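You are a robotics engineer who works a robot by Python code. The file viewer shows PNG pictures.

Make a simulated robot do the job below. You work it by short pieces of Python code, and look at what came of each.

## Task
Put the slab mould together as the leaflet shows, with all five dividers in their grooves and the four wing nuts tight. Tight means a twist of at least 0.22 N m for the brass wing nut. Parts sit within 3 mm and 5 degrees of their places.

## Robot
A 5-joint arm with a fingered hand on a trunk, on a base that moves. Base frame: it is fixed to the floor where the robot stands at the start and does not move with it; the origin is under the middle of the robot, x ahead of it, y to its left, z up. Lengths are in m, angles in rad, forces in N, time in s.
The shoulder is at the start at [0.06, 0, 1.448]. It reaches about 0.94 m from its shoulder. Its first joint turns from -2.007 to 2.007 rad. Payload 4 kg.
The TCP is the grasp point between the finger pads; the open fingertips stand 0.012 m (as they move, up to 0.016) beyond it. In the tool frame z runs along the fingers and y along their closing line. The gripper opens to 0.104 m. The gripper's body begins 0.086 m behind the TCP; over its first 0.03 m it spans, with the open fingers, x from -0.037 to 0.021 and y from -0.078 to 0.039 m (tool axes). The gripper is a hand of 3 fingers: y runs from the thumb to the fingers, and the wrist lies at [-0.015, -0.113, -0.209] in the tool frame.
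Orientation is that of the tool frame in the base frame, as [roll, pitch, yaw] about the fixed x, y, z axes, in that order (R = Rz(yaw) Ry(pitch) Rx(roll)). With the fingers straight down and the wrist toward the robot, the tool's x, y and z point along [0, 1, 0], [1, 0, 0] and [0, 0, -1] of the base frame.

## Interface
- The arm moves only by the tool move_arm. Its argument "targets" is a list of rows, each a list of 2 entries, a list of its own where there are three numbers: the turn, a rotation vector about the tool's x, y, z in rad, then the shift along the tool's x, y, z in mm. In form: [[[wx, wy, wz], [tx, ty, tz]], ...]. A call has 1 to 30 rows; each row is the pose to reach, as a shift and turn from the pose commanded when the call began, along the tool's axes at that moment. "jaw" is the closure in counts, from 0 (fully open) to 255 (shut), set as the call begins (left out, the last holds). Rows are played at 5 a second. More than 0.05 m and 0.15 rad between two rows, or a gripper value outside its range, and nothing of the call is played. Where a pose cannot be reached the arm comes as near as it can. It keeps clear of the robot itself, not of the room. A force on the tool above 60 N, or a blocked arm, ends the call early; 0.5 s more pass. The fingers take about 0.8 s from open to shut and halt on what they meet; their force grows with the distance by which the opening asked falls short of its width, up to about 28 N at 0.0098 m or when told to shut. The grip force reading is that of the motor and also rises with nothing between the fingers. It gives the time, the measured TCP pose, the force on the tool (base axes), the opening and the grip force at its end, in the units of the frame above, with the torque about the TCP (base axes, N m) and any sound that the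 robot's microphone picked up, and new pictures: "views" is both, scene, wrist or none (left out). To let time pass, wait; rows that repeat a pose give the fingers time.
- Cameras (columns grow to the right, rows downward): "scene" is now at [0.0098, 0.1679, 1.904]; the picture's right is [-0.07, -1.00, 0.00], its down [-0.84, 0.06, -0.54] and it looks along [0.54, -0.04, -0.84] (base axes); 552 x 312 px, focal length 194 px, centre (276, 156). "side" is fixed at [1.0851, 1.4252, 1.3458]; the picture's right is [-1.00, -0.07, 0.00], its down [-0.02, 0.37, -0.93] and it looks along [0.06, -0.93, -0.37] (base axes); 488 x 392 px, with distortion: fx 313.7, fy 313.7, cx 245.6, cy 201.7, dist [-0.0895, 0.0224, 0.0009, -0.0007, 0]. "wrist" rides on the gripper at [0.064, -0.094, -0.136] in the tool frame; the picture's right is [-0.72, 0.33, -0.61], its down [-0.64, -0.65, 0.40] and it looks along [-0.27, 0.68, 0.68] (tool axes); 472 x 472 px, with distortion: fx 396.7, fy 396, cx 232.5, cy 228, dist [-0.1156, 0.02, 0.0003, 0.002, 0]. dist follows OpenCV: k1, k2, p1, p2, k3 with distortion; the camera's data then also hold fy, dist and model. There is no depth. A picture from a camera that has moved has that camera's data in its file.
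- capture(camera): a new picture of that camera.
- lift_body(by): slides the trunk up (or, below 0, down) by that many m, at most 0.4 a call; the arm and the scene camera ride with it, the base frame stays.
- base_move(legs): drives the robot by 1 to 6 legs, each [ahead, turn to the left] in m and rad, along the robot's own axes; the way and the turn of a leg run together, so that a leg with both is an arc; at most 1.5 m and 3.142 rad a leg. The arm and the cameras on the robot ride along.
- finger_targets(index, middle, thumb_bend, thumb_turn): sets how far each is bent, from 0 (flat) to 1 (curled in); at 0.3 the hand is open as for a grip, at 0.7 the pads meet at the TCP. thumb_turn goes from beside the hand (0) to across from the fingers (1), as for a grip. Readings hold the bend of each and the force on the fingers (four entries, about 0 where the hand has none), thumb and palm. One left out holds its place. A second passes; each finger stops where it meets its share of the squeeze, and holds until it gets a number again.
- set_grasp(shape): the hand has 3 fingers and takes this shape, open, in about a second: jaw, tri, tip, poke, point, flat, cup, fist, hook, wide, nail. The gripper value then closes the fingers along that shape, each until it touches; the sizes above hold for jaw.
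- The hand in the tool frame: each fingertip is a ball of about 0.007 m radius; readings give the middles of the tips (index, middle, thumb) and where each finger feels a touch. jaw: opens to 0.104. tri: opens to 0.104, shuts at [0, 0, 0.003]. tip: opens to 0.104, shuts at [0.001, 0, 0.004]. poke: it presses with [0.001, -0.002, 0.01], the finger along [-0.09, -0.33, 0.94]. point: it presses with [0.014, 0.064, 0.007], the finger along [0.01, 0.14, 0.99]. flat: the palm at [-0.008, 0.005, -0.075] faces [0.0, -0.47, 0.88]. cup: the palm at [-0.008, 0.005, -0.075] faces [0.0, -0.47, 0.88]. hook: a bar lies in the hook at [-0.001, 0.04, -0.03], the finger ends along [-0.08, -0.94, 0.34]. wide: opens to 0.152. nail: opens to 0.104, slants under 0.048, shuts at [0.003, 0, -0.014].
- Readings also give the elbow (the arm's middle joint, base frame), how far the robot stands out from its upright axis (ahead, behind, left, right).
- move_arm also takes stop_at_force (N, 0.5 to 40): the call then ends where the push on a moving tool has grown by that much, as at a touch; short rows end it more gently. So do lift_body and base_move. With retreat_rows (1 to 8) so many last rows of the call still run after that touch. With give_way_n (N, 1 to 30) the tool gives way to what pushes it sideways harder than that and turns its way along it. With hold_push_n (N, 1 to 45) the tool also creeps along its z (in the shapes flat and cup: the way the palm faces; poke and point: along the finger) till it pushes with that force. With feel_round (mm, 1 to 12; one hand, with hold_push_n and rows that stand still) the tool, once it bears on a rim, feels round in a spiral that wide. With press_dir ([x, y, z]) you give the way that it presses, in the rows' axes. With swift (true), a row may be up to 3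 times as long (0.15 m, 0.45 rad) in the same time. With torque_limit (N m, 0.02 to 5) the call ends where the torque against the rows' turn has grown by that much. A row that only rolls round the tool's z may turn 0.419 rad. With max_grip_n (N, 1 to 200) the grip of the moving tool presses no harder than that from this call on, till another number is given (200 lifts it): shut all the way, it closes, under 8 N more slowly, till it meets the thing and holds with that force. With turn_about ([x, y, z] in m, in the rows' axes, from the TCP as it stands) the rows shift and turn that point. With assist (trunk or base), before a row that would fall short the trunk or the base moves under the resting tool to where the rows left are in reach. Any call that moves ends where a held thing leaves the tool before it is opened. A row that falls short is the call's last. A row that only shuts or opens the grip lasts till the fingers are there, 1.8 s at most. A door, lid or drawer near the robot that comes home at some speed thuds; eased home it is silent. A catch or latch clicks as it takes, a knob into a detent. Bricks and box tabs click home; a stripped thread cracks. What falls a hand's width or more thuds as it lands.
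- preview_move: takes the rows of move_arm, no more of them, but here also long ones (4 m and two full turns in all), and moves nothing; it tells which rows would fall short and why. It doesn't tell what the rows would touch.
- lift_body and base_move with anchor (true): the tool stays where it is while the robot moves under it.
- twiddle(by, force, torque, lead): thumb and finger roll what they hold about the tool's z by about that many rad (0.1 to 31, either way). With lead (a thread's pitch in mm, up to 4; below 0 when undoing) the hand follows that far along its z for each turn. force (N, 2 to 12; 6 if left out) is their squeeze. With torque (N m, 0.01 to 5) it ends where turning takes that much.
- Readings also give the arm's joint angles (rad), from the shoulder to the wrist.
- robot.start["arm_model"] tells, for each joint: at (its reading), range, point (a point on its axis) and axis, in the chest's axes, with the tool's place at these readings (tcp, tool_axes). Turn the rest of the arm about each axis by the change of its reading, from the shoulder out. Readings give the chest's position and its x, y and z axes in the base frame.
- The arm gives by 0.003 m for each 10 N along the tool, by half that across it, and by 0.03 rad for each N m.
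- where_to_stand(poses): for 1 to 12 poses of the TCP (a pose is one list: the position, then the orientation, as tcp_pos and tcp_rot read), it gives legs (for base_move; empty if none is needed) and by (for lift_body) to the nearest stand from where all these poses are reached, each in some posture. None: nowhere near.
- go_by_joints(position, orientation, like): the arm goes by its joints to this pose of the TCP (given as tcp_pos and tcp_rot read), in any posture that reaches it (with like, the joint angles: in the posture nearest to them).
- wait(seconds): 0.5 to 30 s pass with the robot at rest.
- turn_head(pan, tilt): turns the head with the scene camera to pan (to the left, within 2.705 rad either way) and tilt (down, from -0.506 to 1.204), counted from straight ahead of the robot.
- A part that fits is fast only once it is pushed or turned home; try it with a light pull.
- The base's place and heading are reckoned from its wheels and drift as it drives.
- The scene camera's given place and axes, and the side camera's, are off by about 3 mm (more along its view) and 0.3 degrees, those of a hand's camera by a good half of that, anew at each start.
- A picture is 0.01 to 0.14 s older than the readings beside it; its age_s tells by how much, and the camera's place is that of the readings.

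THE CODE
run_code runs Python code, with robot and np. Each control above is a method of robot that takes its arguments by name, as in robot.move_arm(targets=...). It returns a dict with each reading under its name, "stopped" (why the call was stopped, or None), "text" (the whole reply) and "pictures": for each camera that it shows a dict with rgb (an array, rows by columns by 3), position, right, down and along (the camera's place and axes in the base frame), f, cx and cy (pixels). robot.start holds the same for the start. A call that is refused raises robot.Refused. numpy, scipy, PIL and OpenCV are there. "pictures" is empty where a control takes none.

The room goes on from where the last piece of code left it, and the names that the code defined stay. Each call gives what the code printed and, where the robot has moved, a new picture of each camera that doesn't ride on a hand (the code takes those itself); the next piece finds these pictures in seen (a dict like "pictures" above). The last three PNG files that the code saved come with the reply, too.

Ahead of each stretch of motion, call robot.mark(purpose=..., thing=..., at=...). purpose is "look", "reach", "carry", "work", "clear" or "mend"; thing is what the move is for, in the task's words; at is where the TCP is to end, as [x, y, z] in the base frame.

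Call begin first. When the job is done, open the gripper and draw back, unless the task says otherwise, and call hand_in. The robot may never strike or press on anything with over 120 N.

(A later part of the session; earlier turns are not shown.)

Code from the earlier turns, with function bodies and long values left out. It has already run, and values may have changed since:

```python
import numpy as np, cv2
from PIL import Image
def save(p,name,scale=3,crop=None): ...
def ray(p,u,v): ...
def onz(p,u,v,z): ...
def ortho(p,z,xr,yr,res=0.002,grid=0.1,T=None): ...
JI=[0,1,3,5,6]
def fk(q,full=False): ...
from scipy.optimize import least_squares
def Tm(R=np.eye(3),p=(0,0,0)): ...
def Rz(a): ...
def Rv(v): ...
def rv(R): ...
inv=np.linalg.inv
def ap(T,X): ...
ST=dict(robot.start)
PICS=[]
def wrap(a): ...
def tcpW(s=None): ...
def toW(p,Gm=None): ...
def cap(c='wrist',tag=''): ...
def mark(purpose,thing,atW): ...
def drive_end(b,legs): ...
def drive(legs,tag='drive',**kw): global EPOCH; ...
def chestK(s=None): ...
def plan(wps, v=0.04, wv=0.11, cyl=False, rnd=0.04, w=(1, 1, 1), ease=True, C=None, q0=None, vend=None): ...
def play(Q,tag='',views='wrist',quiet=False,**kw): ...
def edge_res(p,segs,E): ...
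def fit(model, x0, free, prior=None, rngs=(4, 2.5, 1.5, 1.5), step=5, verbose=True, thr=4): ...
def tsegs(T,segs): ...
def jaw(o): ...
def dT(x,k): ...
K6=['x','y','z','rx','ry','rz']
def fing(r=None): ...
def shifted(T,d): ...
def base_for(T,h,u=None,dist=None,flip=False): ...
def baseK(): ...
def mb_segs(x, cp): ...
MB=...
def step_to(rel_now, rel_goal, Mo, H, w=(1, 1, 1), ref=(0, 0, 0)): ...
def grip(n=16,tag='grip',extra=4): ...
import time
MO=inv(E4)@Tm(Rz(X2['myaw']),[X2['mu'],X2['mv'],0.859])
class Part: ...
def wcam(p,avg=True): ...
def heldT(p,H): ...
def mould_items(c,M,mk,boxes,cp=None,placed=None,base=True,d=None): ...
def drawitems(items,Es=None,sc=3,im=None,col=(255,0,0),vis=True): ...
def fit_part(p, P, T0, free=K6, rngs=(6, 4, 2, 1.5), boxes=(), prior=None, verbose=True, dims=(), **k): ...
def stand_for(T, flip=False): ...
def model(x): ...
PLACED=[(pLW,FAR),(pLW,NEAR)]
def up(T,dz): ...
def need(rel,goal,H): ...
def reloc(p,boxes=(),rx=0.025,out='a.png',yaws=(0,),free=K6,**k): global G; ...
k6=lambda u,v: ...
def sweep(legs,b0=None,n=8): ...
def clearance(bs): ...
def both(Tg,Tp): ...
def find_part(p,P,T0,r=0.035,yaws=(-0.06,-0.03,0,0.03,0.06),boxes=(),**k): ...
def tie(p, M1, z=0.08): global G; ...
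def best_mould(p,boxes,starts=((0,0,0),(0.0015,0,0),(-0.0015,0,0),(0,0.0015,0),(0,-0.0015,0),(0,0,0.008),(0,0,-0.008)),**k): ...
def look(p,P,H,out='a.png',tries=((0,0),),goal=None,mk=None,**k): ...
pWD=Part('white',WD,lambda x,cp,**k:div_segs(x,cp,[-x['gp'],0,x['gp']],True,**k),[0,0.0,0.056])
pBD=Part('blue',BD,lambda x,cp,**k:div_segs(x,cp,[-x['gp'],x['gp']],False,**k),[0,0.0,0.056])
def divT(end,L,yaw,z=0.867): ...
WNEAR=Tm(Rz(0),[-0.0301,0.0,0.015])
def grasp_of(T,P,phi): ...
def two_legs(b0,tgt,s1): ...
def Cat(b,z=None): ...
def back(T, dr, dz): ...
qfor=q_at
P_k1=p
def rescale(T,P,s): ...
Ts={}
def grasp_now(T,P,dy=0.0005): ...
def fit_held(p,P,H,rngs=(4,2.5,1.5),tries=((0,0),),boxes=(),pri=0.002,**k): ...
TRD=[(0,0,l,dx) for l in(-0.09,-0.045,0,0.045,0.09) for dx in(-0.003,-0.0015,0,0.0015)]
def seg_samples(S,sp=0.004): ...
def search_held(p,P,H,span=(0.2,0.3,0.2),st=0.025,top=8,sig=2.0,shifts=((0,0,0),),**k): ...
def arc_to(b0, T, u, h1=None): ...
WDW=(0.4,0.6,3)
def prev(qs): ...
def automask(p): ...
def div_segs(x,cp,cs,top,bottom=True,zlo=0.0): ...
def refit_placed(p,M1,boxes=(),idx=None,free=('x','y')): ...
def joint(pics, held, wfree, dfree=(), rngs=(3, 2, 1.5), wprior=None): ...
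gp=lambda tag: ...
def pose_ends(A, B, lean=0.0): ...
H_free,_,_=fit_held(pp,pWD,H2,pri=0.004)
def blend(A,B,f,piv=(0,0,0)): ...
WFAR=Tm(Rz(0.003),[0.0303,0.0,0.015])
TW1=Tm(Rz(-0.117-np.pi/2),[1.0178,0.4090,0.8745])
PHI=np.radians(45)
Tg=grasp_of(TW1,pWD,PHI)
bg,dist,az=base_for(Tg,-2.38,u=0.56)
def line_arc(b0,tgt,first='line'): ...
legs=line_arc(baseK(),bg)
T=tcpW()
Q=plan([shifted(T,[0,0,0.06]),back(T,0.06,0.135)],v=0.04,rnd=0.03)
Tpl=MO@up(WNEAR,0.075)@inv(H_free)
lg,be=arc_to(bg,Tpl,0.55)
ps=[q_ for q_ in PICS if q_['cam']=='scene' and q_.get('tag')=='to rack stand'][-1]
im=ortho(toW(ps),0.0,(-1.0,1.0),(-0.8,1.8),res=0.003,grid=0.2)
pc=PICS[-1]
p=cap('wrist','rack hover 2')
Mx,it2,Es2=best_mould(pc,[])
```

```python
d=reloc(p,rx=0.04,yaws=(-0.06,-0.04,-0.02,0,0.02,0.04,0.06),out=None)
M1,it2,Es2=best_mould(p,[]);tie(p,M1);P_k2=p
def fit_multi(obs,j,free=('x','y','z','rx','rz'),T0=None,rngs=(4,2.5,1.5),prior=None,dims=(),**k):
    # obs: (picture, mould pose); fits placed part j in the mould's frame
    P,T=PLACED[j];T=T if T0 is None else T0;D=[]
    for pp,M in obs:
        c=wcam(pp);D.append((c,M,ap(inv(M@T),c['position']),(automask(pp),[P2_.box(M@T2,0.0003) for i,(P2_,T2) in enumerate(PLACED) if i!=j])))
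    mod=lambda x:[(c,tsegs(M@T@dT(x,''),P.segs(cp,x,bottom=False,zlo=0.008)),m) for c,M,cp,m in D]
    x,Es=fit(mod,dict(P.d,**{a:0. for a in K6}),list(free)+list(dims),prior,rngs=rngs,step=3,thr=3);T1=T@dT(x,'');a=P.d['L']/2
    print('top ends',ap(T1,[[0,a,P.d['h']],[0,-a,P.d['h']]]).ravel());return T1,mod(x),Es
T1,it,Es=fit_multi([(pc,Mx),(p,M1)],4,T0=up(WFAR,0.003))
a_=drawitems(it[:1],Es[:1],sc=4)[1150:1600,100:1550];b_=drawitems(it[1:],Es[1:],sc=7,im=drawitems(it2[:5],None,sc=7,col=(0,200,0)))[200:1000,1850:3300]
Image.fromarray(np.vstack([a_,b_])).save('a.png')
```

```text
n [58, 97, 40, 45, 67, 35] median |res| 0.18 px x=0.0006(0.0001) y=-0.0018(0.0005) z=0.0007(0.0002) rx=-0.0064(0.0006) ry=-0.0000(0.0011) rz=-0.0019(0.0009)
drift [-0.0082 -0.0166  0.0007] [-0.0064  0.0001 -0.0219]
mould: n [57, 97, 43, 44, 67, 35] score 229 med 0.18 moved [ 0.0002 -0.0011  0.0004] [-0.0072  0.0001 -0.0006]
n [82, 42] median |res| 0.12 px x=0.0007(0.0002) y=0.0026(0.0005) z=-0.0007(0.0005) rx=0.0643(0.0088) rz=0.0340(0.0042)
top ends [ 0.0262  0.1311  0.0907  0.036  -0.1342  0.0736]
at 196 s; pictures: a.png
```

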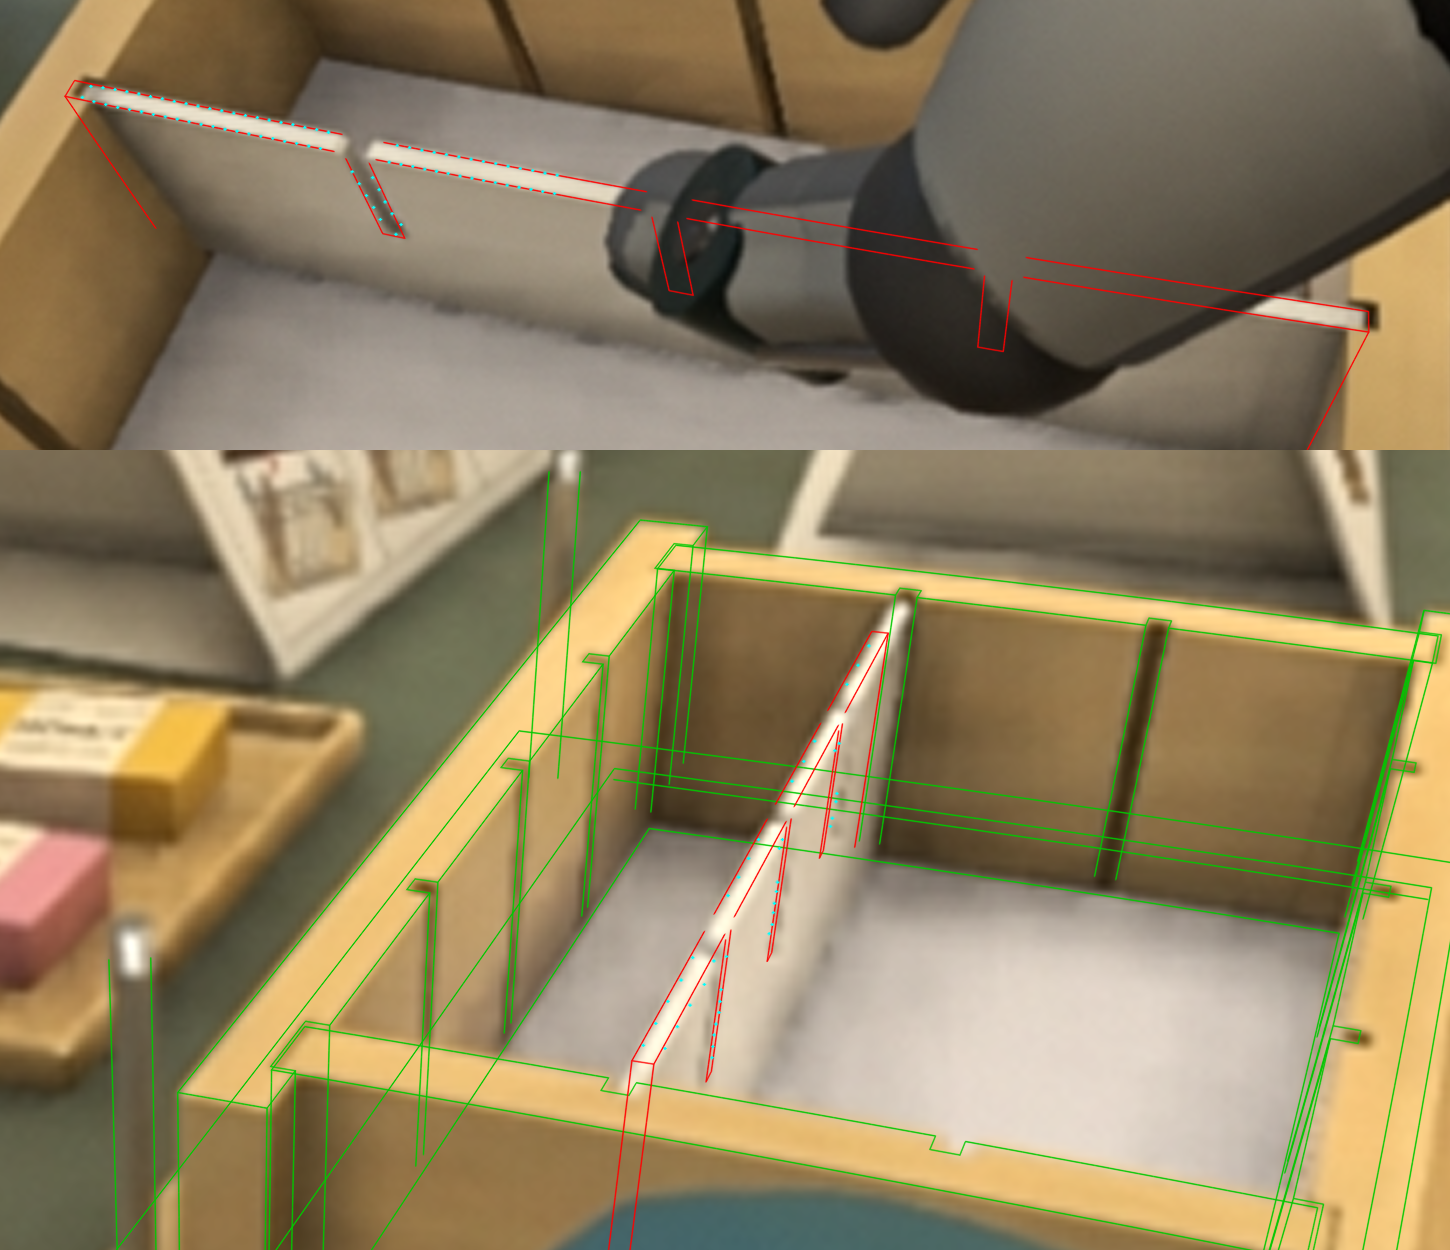

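```python
print(baseK())
Tg,phi=grasp_now(TW1,pWD);print(np.degrees(phi))
Q=plan([shifted(Tg,[0,0,0.075]),shifted(Tg,[0,0,0.04])],v=0.04,rnd=0.04);print(len(Q))
r=play(Q+[Q[-1]],'w1 approach');p=PICS[-1]
M1,it2,Es2=best_mould(p,[]);tie(p,M1)
bx=[pBD.box(Ts[k]) for k in('b1','b2')]
best=None
for l in(0.1,0.05,0):
    res=fit_part(p,pWD,TW1@Tm(Rv([0,l,0]),[-0.02*l,0,0]),free=('x','y','z','rz','ry'),rngs=(5,3,2,1.5),prior={'z':(0,0.002)},boxes=bx,verbose=False)
    if best is None or res[4]>best[4]: best=res
T1,it,Es,x,sc=best
print(T1[:3,3],rv(TW1[:3,:3].T@T1[:3,:3]),sc,len(Es[0]));Image.fromarray(drawitems(it,Es,im=drawitems(it2,Es2,col=(0,160,0)))).save('a.png')
save(p,'b.png',7,(170,10,360,130))
```

```text
[ 0.5828  1.028  -2.4296]
43.992126843501836
11
t 198.8 stop None | tcpW [1.0037 0.4089 0.969 ] y [-0.1135 -0.9935 -0.0011] z [ 0.6903 -0.078  -0.7193] | F [ 0.9648 -1.1177  0.3   ] M [-0.0076 -0.0119  0.01  ] open 0.0253 grip 0.0 | q [-1.489  1.211  1.36  -0.389  1.014] base [ 0.584   1.0221 -2.4298] chest z 1.3033
   >> ["joints allow a turn about the tool's z of: [0.0, 0.0]"]
mould: n [214, 172, 28, 82, 93, 71] score 368 med 0.26 moved [-0.0006  0.0012  0.0023] [-0.0071  0.0029 -0.0022]
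[1.0157 0.4074 0.8726] [0.0003 0.0561 0.0052] 141 158
at 199 s; pictures: scene, side, a.png, b.png
```

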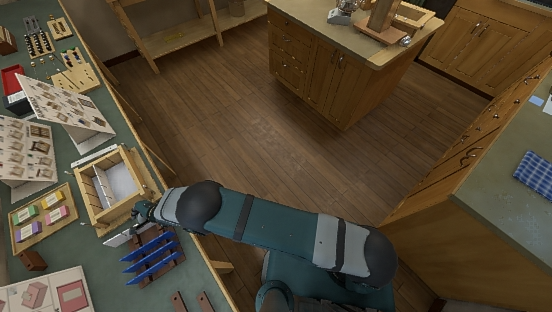

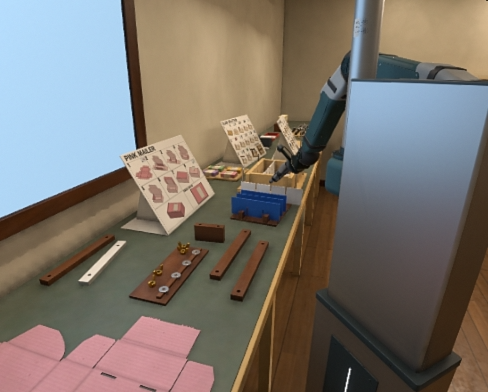

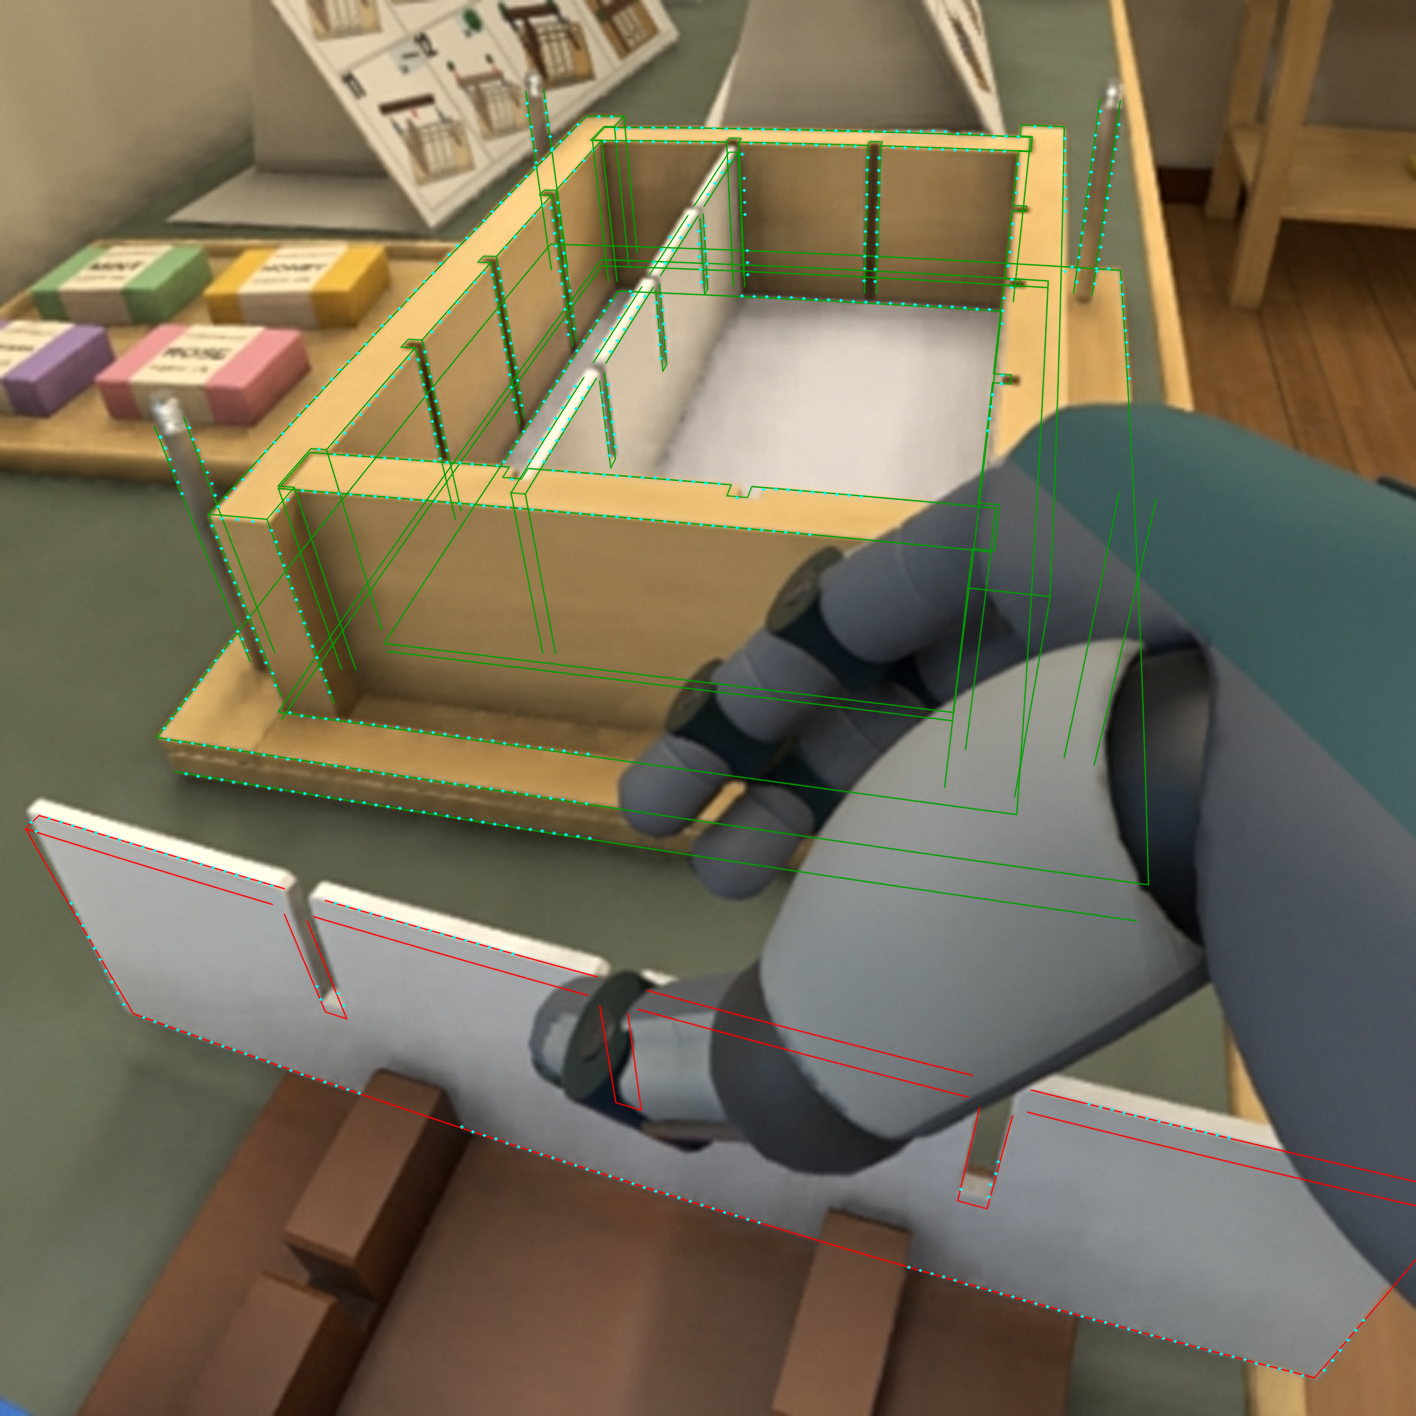

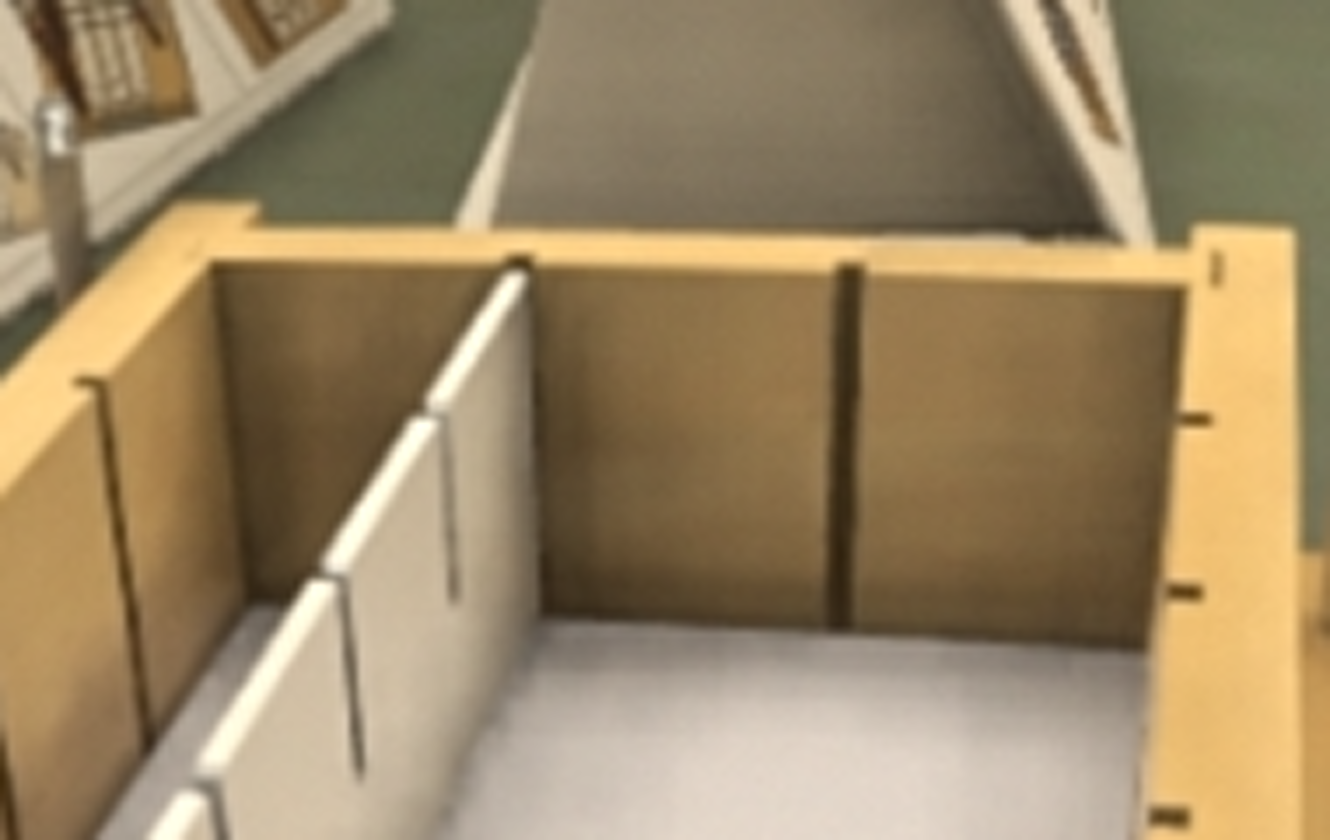

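```python
c=wcam(p)
def on_plane(c,M,u,v,axis,val):
    o,d=ray(c,u,v);o=ap(inv(M),o);d=M[:3,:3].T@d;return o+d*(val-o[axis])/d[axis]
z7=lambda u,v:(170+(u+.5)/7-.5,10+(v+.5)/7-.5)
M1,it2,Es2=best_mould(p,[],placed=PLACED[:4])
for nm,uv,y in (('slot3',(432,414),-0.065),('slot2',(332,576),0),('slot1',(206,783),0.065),('end',(517,273),-0.133),('groove rim',(520,256),-0.134),('wall top',(700,272),-0.129),('floor',(700,625),-0.129),('slot3 bottom',(455,603),-0.0675),('slot2 bottom',(360,778),-0.0026)):
    print(nm,on_plane(c,M1,*z7(*uv),1,y))
best=None
for l in(0.12,0.1,0.08):
  for dx in(0,0.002,-0.002):
    res=fit_part(p,pWD,TW1@Tm(Rv([0,l,0]),[dx,0,0]),free=('x','y','z','rz','ry'),rngs=(4,2,1.5),prior={'z':(0,0.002)},boxes=bx,verbose=False)
    if best is None or res[4]>best[4]: best=res
T1,it,Es,x,sc=best
print(T1[:3,3],rv(TW1[:3,:3].T@T1[:3,:3]),sc,len(Es[0]))
```

```text
mould: n [215, 172, 31, 82, 100] score 354 med 0.23 moved [-0.0003 -0.0005  0.0023] [-0.0068  0.0019  0.0008]
slot3 [ 0.0308 -0.065   0.0813]
slot2 [0.0299 0.     0.0815]
slot1 [0.0289 0.065  0.0816]
end [ 0.0315 -0.133   0.0822]
groove rim [ 0.031 -0.134  0.085]
wall top [-0.0032 -0.129   0.0845]
floor [-0.003  -0.129   0.0159]
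slot3 bottom [ 0.0295 -0.0675  0.0466]
slot2 bottom [ 0.0291 -0.0026  0.0468]
[1.016  0.4085 0.8753] [0.0003 0.1114 0.0052] 219 225
at 199 s; pictures: none, as the robot has not moved
```

```python
Ts['w1']=T1; print(MB)
Tu=Tm(Rz(np.arctan2(T1[1,0],T1[0,0])),ap(T1,[0,0,0.012])-[0,0,0.012])
Tg,phi=grasp_now(Tu,pWD,dy=0.0025);print(np.degrees(phi),Tg[:3,3])
Q=plan([Tg],v=0.007,ease=False)
r=play(Q,'w1 down',stop_at_force=6,views=None)
r=grip(14,'w1 grip');p=cap('wrist','w1 gripped')
H0=inv(heldT(p,np.eye(4)))@Tu
H_W,it,Es=fit_held(p,pWD,H0,boxes=bx,tries=TRD,pri=0.004);print(heldT(p,H_W));Image.fromarray(drawitems(it,Es)[500:]).save('a.png')
```

```text
{'bx': 0.141, 'by': 0.181, 'hb': 0.015, 'rx_': 0.108, 'ry_': 0.1638, 'hf': 0.0117, 'wx': 0.0885, 'wy': 0.1287, 'hw': 0.015, 'sx': 0.1231, 'sy': 0.1447, 'hs': 0.115, 'sr': 0.004}
43.81211705150411 [1.0021 0.4062 0.9303]
t 200.8 stop None | tcpW [1.0017 0.4058 0.9311] y [-0.1144 -0.9934  0.0011] z [ 0.6879 -0.0801 -0.7214] | F [-0.5636 -0.2288  0.3   ] M [-0.0098 -0.0022  0.02  ] open 0.0253 grip 0.1 | q [-1.485  1.307  1.288 -0.412  1.012] base [ 0.5823  1.0193 -2.4276] chest z 1.3033
   >> ["joints allow a turn about the tool's z of: [0.0, 0.0]"]
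   >> ['mean force: [0.02, 0.01, 0.16]', 'touch: [[0.0071, -0.0005, 0.0042], [-0.0111, 0.0, 0.0039], [-0.0001, -0.0039, 0.003]]', "joints allow a turn about the tool's z of: [0.0, 0.0]"]
bend [0.7, 0.7, 0.69, 1.0] ff [6.0, 1.9, 0.0, 0.1, 8.3, 0.0] tips [[0.0065, 0.0049, 0.005], [-0.0109, 0.0049, 0.005], [0.0002, -0.0102, 0.0032]] touch [[0.0071, -0.0005, 0.0042], [-0.0111, 0.0, 0.0039], [-0.0001, -0.0039, 0.003]]
bend [0.7, 0.71, 0.69, 1.0] ff [9.6, 3.9, 0.0, 0.0, 13.3, 0.1] tips [[0.0049, 0.004, 0.004], [-0.0111, 0.005, 0.0031], [-0.0021, -0.0095, 0.0034]] touch [[0.005, -0.0001, 0.0041], [-0.011, -0.0005, 0.003], [0.0004, -0.0038, 0.0033]]
t 202.6 stop None | tcpW [1.0016 0.4057 0.9313] y [-0.1144 -0.9934  0.0011] z [ 0.6879 -0.0801 -0.7214] | F [-0.0859 -0.5316  0.6   ] M [-0.0227 -0.0358 -0.01  ] open 0.0002 grip 14.3 | q [-1.485  1.307  1.29  -0.414  1.012] base [ 0.5823  1.0193 -2.4276] chest z 1.3033
held: score 223 of 228 turn in hand [0.0002 0.0204 0.0152] grip point [-0.0009 -0.0027  0.005 ]
[[-0.0964  0.9953 -0.0023  1.0161]
 [-0.9951 -0.0964 -0.0203  0.4078]
 [-0.0204  0.0003  0.9998  0.8747]
 [ 0.      0.      0.      1.    ]]
at 203 s; pictures: scene, side, a.png
```

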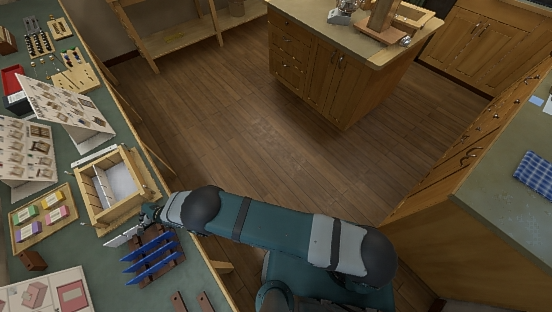

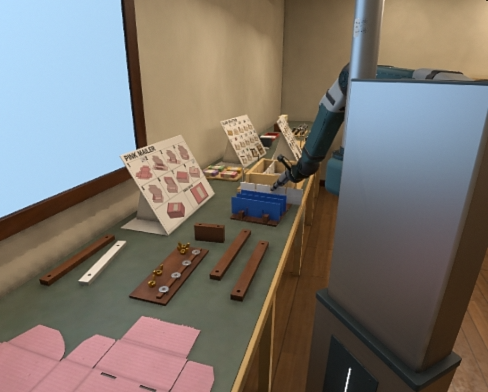

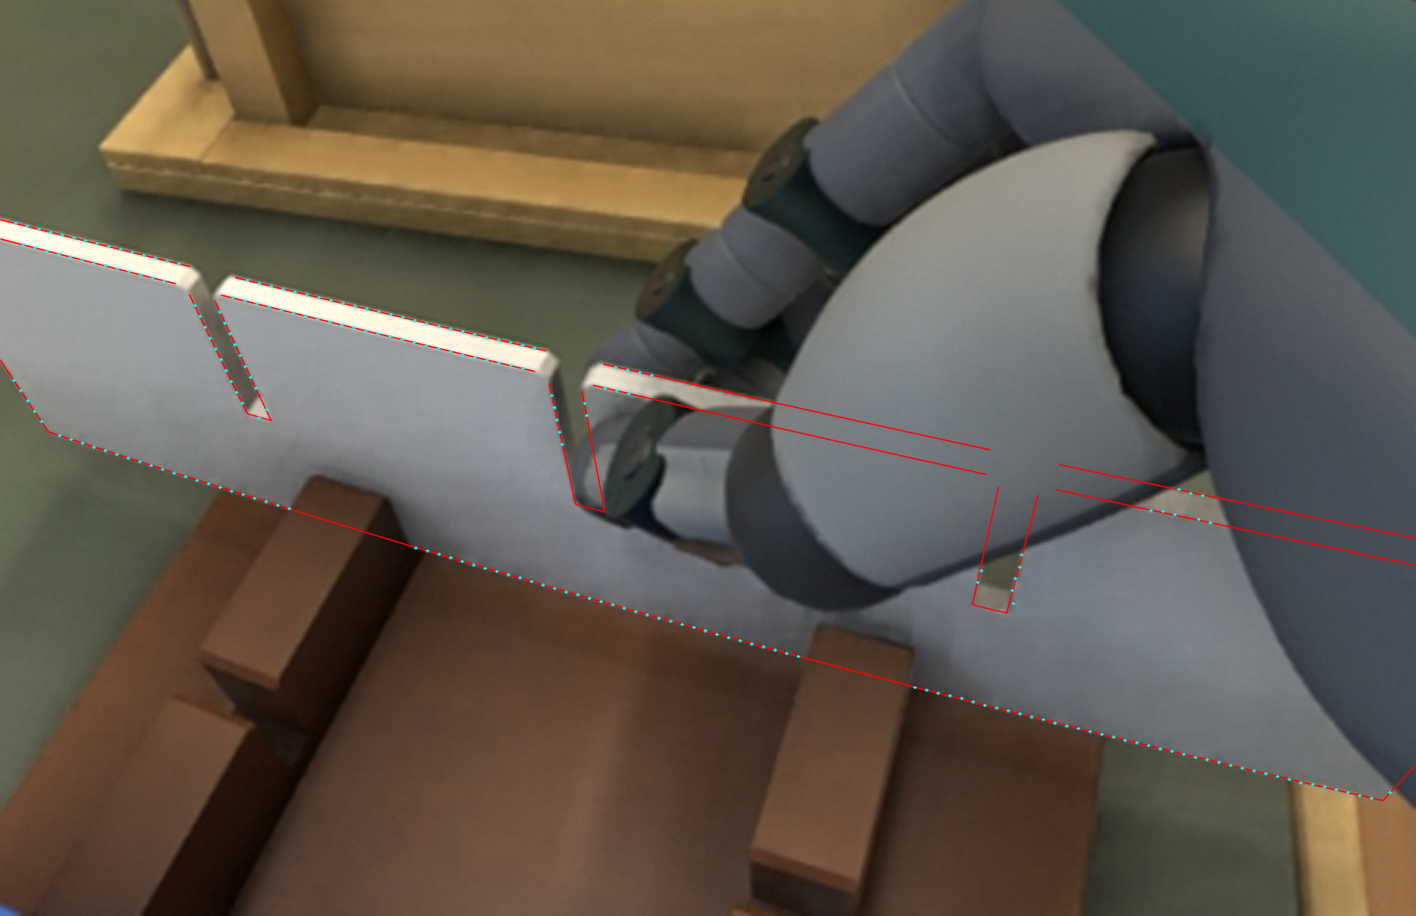

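```python
mark('carry','second white divider',(MO@WNEAR@inv(H_W))[:3,3])
T=tcpW();Q=plan([shifted(T,[0,0,0.10]),back(T,0.13,0.135)],v=0.025,rnd=0.04)
r=play(Q+[Q[-1]],'w1 lift');p=PICS[-1];fing()
tr=search_held(p,pWD,H_W,span=(0.1,0.1,0.2),top=8)
H_W,it,Es=fit_held(p,pWD,H_W,tries=tr,pri=0.004);print(heldT(p,H_W))
Image.fromarray(drawitems(it,Es)[500:]).save('a.png')
Tpl=MO@up(WNEAR,0.075)@inv(H_W)
for u in(0.50,0.53,0.56):
    lg,be=arc_to(baseK(),Tpl,u);print(lg,be,qfor(Tpl,Cat(be))[JI],clearance(sweep(lg)),(Cat(be)@fk(Q[-1]))[:3,3])
```

```text
t 205.3 stop None | tcpW [0.9257 0.5117 1.067 ] y [-0.1123 -0.9937 -0.0011] z [ 0.6897 -0.0771 -0.72  ] | F [ 0.3802 -0.3247  0.    ] M [0.0368 0.0185 0.    ] open 0.0002 grip 13.6 | q [-1.487  0.757  2.014 -0.588  1.012] base [ 0.5823  1.0193 -2.4276] chest z 1.3033
   >> ['touch: [[0.0053, 0.0001, 0.0039], [-0.0107, -0.0003, 0.0037], [-0.0008, -0.004, 0.0034]]', "joints allow a turn about the tool's z of: [0.0, 0.0]"]
bend [0.7, 0.71, 0.69, 1.0] ff [9.3, 4.0, 0.1, 0.0, 13.4, 0.0] tips [[0.0049, 0.004, 0.004], [-0.0111, 0.005, 0.0031], [-0.0021, -0.0095, 0.0034]] touch [[0.0053, 0.0001, 0.0039], [-0.0107, -0.0003, 0.0037], [-0.0008, -0.004, 0.0034]]
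held: score 239 of 245 turn in hand [-0.0295  0.0162  0.0178] grip point [-0.001  -0.003   0.0047]
[[-0.0762  0.9967  0.0253  0.9387]
 [-0.9965 -0.0753 -0.0399  0.516 ]
 [-0.038  -0.0284  0.9989  1.0093]
 [ 0.      0.      0.      1.    ]]
[[np.float64(1.4543825670339583), np.float64(1.5904296394257846)]] [ 0.5    -0.2802 -0.8359] [-1.5202  0.9851  1.8193 -0.6684  1.0089] 0.1203132870182512 [1.005  0.0757 1.0665]
[[np.float64(1.4347593645424754), np.float64(1.6349361412315615)]] [ 0.53   -0.256  -0.7914] [-1.4757  0.9388  1.9677 -0.7706  1.0089] 0.09618994166839401 [1.0187 0.122  1.0665]
[[np.float64(1.4164145052792052), np.float64(1.681242939036841)]] [ 0.56   -0.2319 -0.7451] [-1.4294  0.9033  2.1056 -0.8729  1.0089] 0.07359552022202152 [1.0306 0.1683 1.0665]
at 205 s; pictures: scene, side, a.png
```

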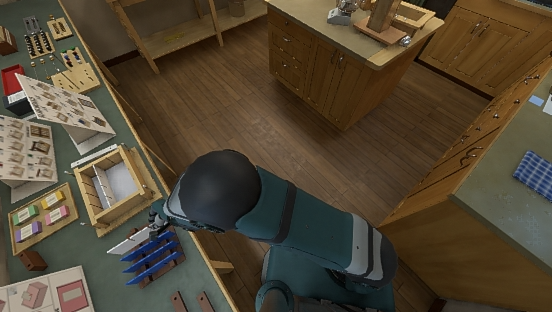

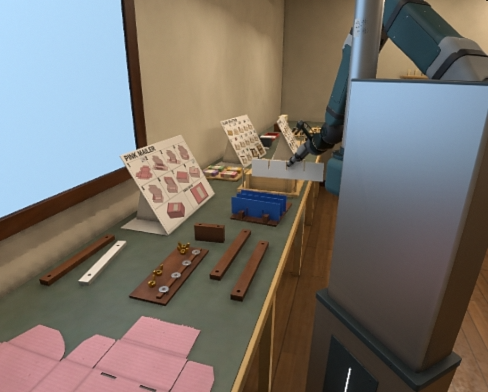

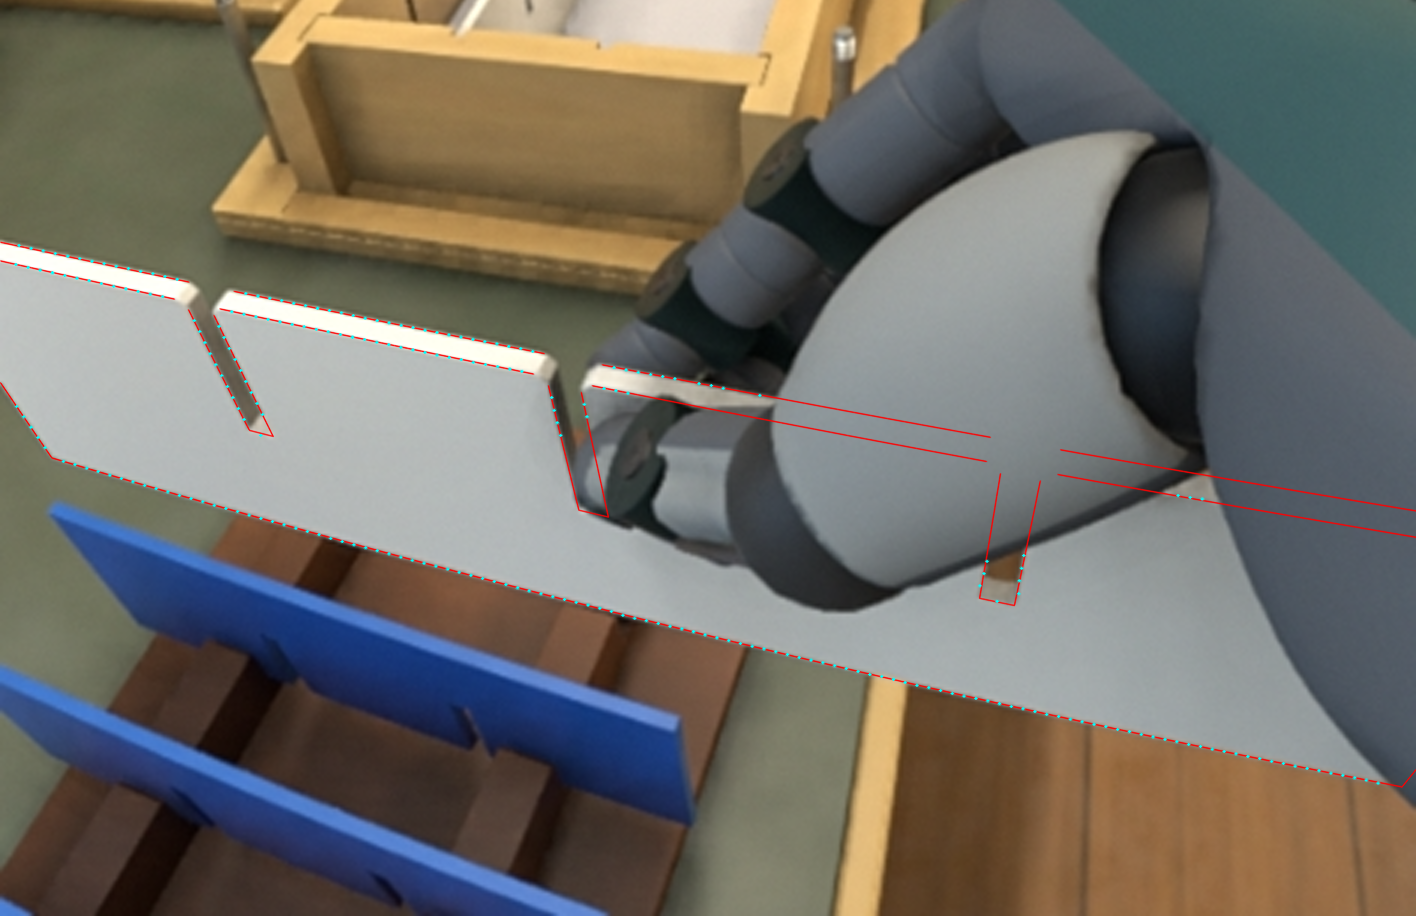

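```python
WNEAR=Tm(Rz(0.003),[-0.0298,0.0,0.016]);WFAR[2,3]=0.016
gE=up(WNEAR,0.075)@Tm(Rv([-0.015,0,0]))
lg,be=arc_to(baseK(),MO@gE@inv(H_W),0.53);print(lg,be)
r=drive(lg,'to mould w1')
p=cap('wrist','w1 at mould');fing()
tr=search_held(p,pWD,H_W,span=(0.1,0.05,0.075),top=5)
H_W,it,Es=fit_held(p,pWD,H_W,tries=tr,pri=0.004);print(heldT(p,H_W))
d=reloc(p,boxes=[pWD.box(heldT(p,H_W),0.001)],rx=0.04,yaws=(-0.04,-0.02,0,0.02,0.04))
H_W,M1,rel=look(p,pWD,H_W,goal=gE,pri=0.004)
Tn=need(rel,gE,H_W);print(baseK(),stand_for(Tn)[:2])
qg,e,er=step_to(rel,gE,MO,H_W,WDW);print(qg[JI],e,er)
```

```text
[[np.float64(1.4301301181648176), np.float64(1.6346923576366847)]] [ 0.53   -0.2519 -0.7916]
t 212.3 stop None | tcpW [1.0056 0.1312 1.0675] y [ 0.9991 -0.0435  0.0012] z [ 0.0309  0.6911 -0.7221] | F [ 0.   0.  -0.6] M [-0.0466 -0.0207 -0.01  ] open 0.0002 grip 13.7 | q [-1.487  0.757  2.014 -0.586  1.012] base [ 0.5164 -0.2501 -0.7876] chest z 1.3042
bend [0.7, 0.71, 0.69, 1.0] ff [9.0, 3.9, 0.0, 0.0, 12.9, 0.0] tips [[0.0049, 0.004, 0.004], [-0.0111, 0.005, 0.0031], [-0.0021, -0.0095, 0.0034]] touch [[0.0047, 0.0009, 0.0034], [-0.0108, -0.0001, 0.0029], [-0.0009, -0.0039, 0.0035]]
held: score 218 of 238 turn in hand [ 0.0013 -0.0035  0.0072] grip point [-0.0011 -0.0027  0.005 ]
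[[ 0.9995  0.0001  0.0345  1.002 ]
 [-0.001   0.9995  0.0277  0.1453]
 [-0.0344 -0.0278  0.999   1.0093]
 [ 0.      0.      0.      1.    ]]
n [48, 62, 25, 79, 31, 0] median |res| 0.13 px x=-0.0003(0.0001) y=0.0001(0.0000) z=0.0018(0.0001) rx=0.0047(0.0010) ry=-0.0022(0.0010) rz=-0.0035(0.0007)
drift [-0.0125  0.0174  0.0018] [ 0.0048 -0.0021  0.0365]
held: score 218 of 238 turn in hand [0. 0. 0.] grip point [-0.0011 -0.0026  0.005 ]
mould: n [48, 61, 25, 79, 31, 0] score 199 med 0.12 moved [0.0002 0.0004 0.0018] [ 0.0054 -0.0023  0.0002]
ends [-0.0325  0.1316  0.1441 -0.0366 -0.1342  0.153 ] err [-0.0047 -0.0021  0.0575] [-0.0178  0.0372 -0.0188]
[ 0.5175 -0.2481 -0.8231] (np.float64(0.009274336233790575), np.float64(0.42059375785676223))
[-1.4869  0.9268  1.9499 -0.7246  0.9779] [-0.  0. -0.] [-0.019  -0.0065 -0.0006]
at 212 s; pictures: scene, side, a.png
```

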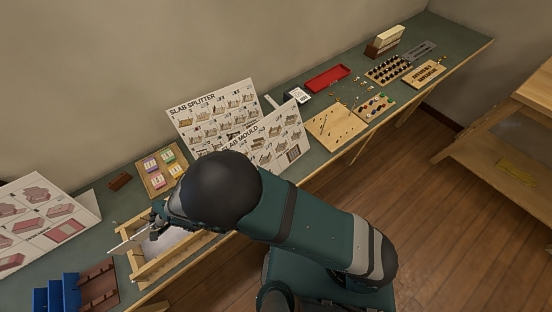

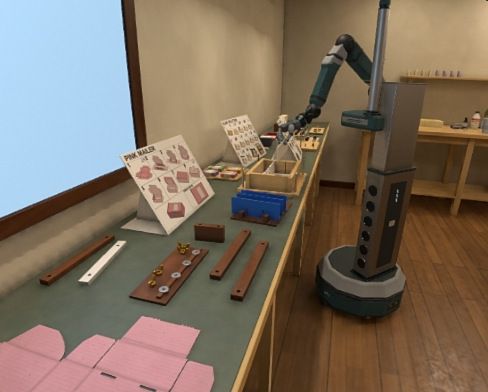

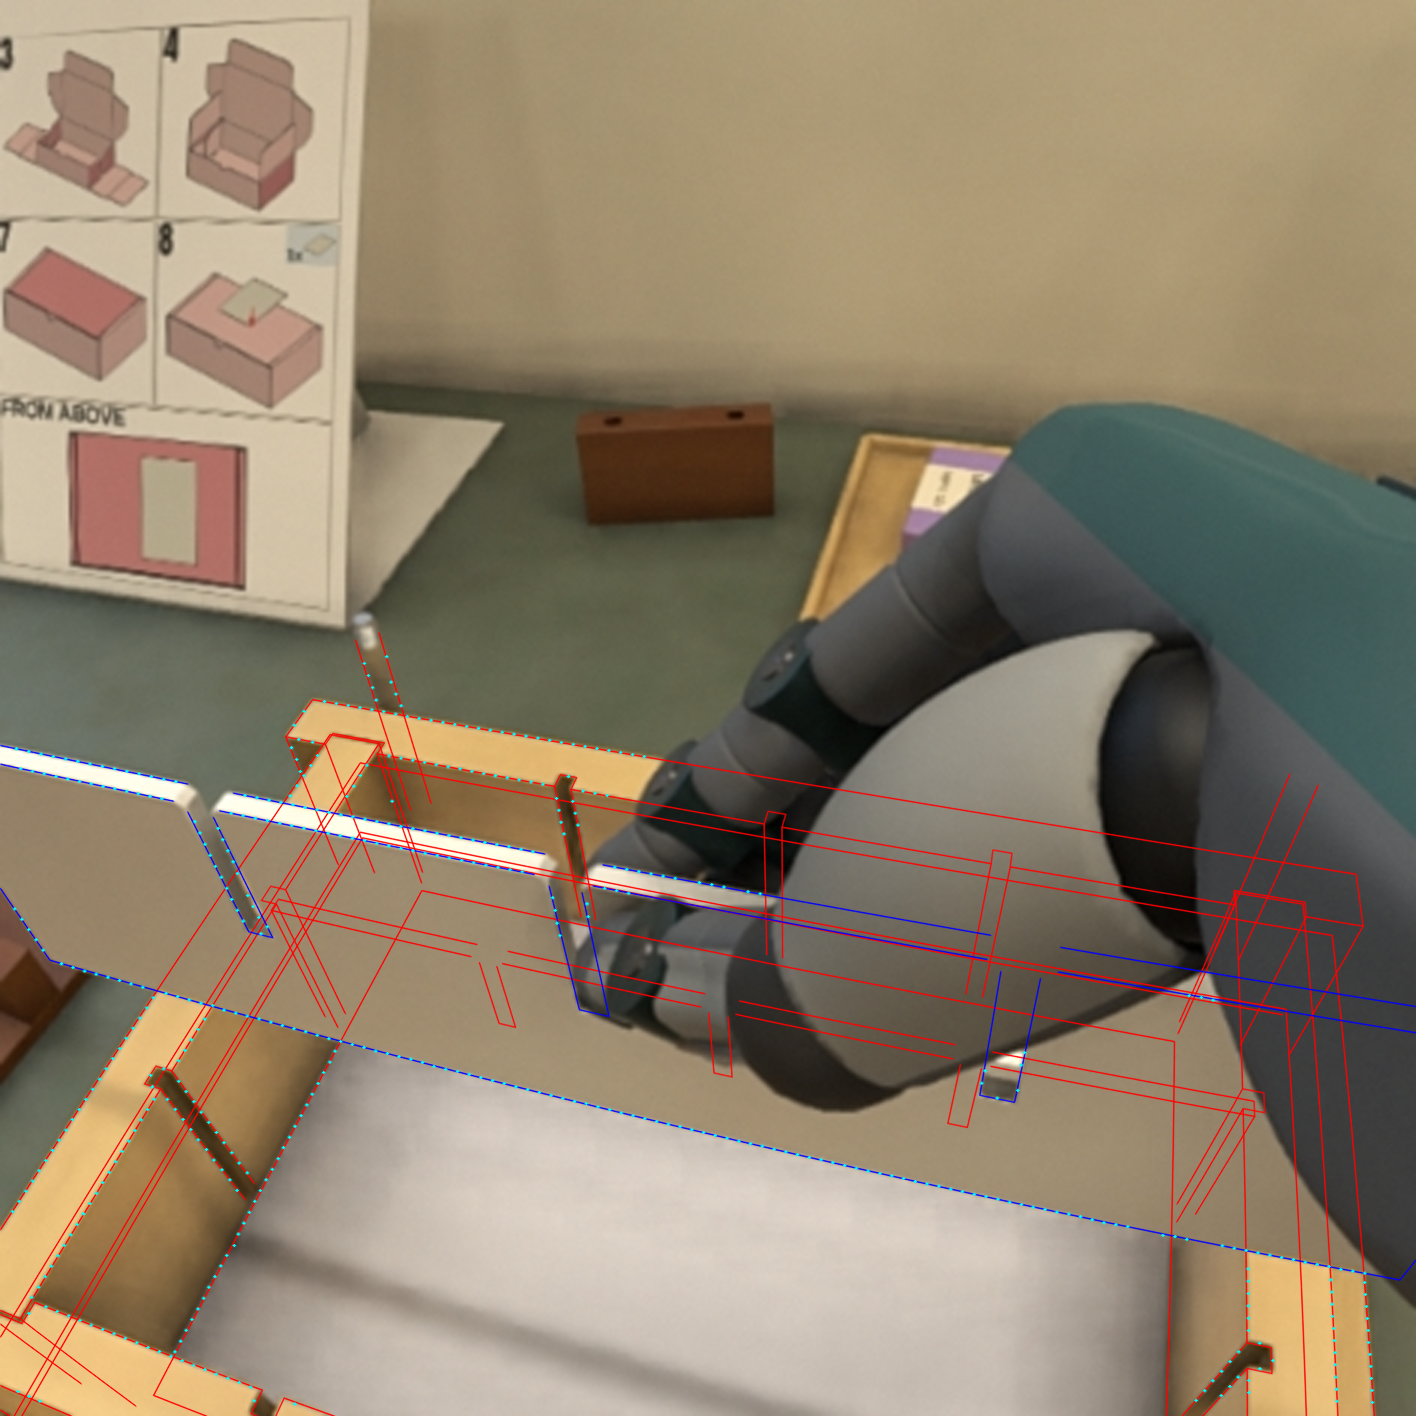

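```python
def joint2(pics,held,nplaced,wfree,dfree=(),rngs=(3,2,1.5),pr=None):
    data=[]
    for pp,bx,n in zip(pics,held,nplaced):
        M,_,_=best_mould(pp,bx,starts=((0,0,0),(0.001,0.001,0),(-0.001,-0.001,0)),placed=PLACED[:n]);c=wcam(pp)
        data.append((c,M,bx,ap(inv(M),c['position']),mould_items(c,M,automask(pp),list(bx),placed=PLACED[:n])))
    x0=dict(MB);free=[];prior={}
    for i in range(len(pics)):
        for a in K6: x0['p%d%s'%(i,a)]=0.;free.append('p%d%s'%(i,a))
    for j in range(len(PLACED)):
        for a in K6: x0['w%d%s'%(j,a)]=0.
    for k in wfree: free.append('w'+k);prior['w'+k]=(0,0.005 if 'r' in k else 0.001)
    for k in dfree: free.append(k);prior[k]=(MB[k],0.002)
    prior.update(pr or {})
    def mod(x):
        out=[]
        for i,(c,M,bx,cp,its) in enumerate(data):
            Mi=M@dT(x,'p%d'%i)
            for j,(c_,S,m) in enumerate(its):
                S2=tsegs(Mi,mb_segs(x,cp)) if j==0 else tsegs(Mi@PLACED[j-1][1]@dT(x,'w%d'%(j-1))@inv(M@PLACED[j-1][1]),S)
                out.append((c_,S2,m))
        return out
    x,Es=fit(mod,x0,free,prior,rngs=rngs,step=6,thr=3,verbose=False)
    it=mod(x);res=np.concatenate([edge_res(c,S,E) for (c,S,m),E in zip(it,Es)]);print('med',np.median(np.abs(res)),len(res),{k:round(x[k],4) for k in dfree})
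    Ts_=[PLACED[j][1]@dT(x,'w%d'%j) for j in range(len(PLACED))]
    for j,T in enumerate(Ts_): print(j,T[:3,3],rv(PLACED[j][1][:3,:3].T@T[:3,:3]),'top',ap(T,[0,0,PLACED[j][0].d['h']]))
    for i,d in enumerate(data): D=inv(MO)@d[1]@dT(x,'p%d'%i);print('pic',i,D[:3,3],rv(D[:3,:3]))
    return Ts_,{k:x[k] for k in dfree},it,Es
pics=[P_k1,gp('w2 approach'),gp('w2 trim'),gp('w2 over'),gp('w2 clear'),gp('w1 approach'),gp('w1 at mould'),gp('w2 seat')]
held=[[],[],[pWD.box(heldT(pics[2],H_free),0.001)],[pWD.box(heldT(pics[3],H_free),0.001)],[],[],[pWD.box(heldT(pics[6],H_W),0.001)],[]]
t0=time.time()
Tw_,dm_,it,Es=joint2(pics,held,[4,4,4,4,5,5,5,5],['0x','0y','0rz','1x','1y','1rz','2x','2y','2ry','2rz','2z','3x','3y','3ry','3rz','3z','4x','4y','4z','4rz'],['hw','wx','wy','sx','sy','hb','bx','by','rx_','ry_','sr'],rngs=(2.5,1.5));print(time.time()-t0)
```

```text
mould: n [157, 118, 25, 51, 79] score 309 med 0.17 moved [-0.0001 -0.0006  0.0022] [-0.007   0.0014 -0.    ]
mould: n [208, 151, 23, 95, 100] score 368 med 0.19 moved [-0.0003  0.      0.0027] [-0.0071  0.0013 -0.002 ]
mould: n [69, 75, 36, 54, 48] score 199 med 0.18 moved [0.0013 0.0002 0.0019] [ 0.01   -0.0056  0.0026]
mould: n [55, 82, 0, 38, 35] score 170 med 0.14 moved [0.0009 0.0003 0.003 ] [0.0058 0.0033 0.0012]
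mould: n [117, 97, 5, 82, 68, 60] score 263 med 0.23 moved [-0.0001  0.0007  0.0018] [0.0112 0.0014 0.0036]
mould: n [215, 172, 31, 82, 92, 76] score 386 med 0.25 moved [-0.0003 -0.0005  0.0023] [-0.007   0.0022  0.0007]
mould: n [48, 61, 25, 79, 31, 0] score 199 med 0.12 moved [0.0002 0.0004 0.0018] [ 0.0054 -0.0023  0.    ]
mould: n [62, 206, 0, 6, 0, 31] score 245 med 0.13 moved [-0.0002  0.0001  0.001 ] [ 0.     -0.0078 -0.0039]
med 0.10927107131229788 2191 {'hw': np.float64(0.0162), 'wx': np.float64(0.0883), 'wy': np.float64(0.129), 'sx': np.float64(0.123), 'sy': np.float64(0.145), 'hb': np.float64(0.015), 'bx': np.float64(0.1414), 'by': np.float64(0.18), 'rx_': np.float64(0.1064), 'ry_': np.float64(0.1626), 'sr': np.float64(0.0039)}
0 [0.0981 0.0004 0.0117] [0.     0.     0.0016] top [0.0981 0.0004 0.0859]
1 [-0.0978  0.0005  0.0117] [0.     0.     0.0009] top [-0.0978  0.0005  0.0859]
2 [-0.0002  0.1386  0.0118] [ 0.      0.0005 -0.0011] top [-0.0002  0.1387  0.0858]
3 [ 0.0007 -0.138   0.0121] [ 0.     -0.0028  0.0015] top [ 0.0007 -0.1378  0.0861]
4 [0.031  0.0016 0.0178] [0.     0.     0.0012] top [0.031  0.0016 0.0828]
pic 0 [-0.0015  0.0019  0.0031] [-0.0022 -0.0011  0.0052]
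pic 1 [-0.0016  0.002   0.0031] [-0.0032 -0.0015  0.0032]
pic 2 [ 0.001  -0.0004  0.002 ] [ 0.0017 -0.0059 -0.0026]
pic 3 [ 0.0012 -0.0001  0.0019] [ 0.006  -0.0021 -0.0001]
pic 4 [-0.0006  0.0001  0.0021] [ 0.0026 -0.0017 -0.0009]
pic 5 [-0.0015  0.001   0.0026] [-0.003  -0.0021  0.0078]
pic 6 [ 0.0001 -0.0001  0.0017] [-0.0013 -0.0034 -0.0042]
pic 7 [-0.0002 -0.0005  0.0006] [ 0.0052 -0.0032  0.0005]
91.63174200057983
at 212 s; pictures: none, as the robot has not moved
```

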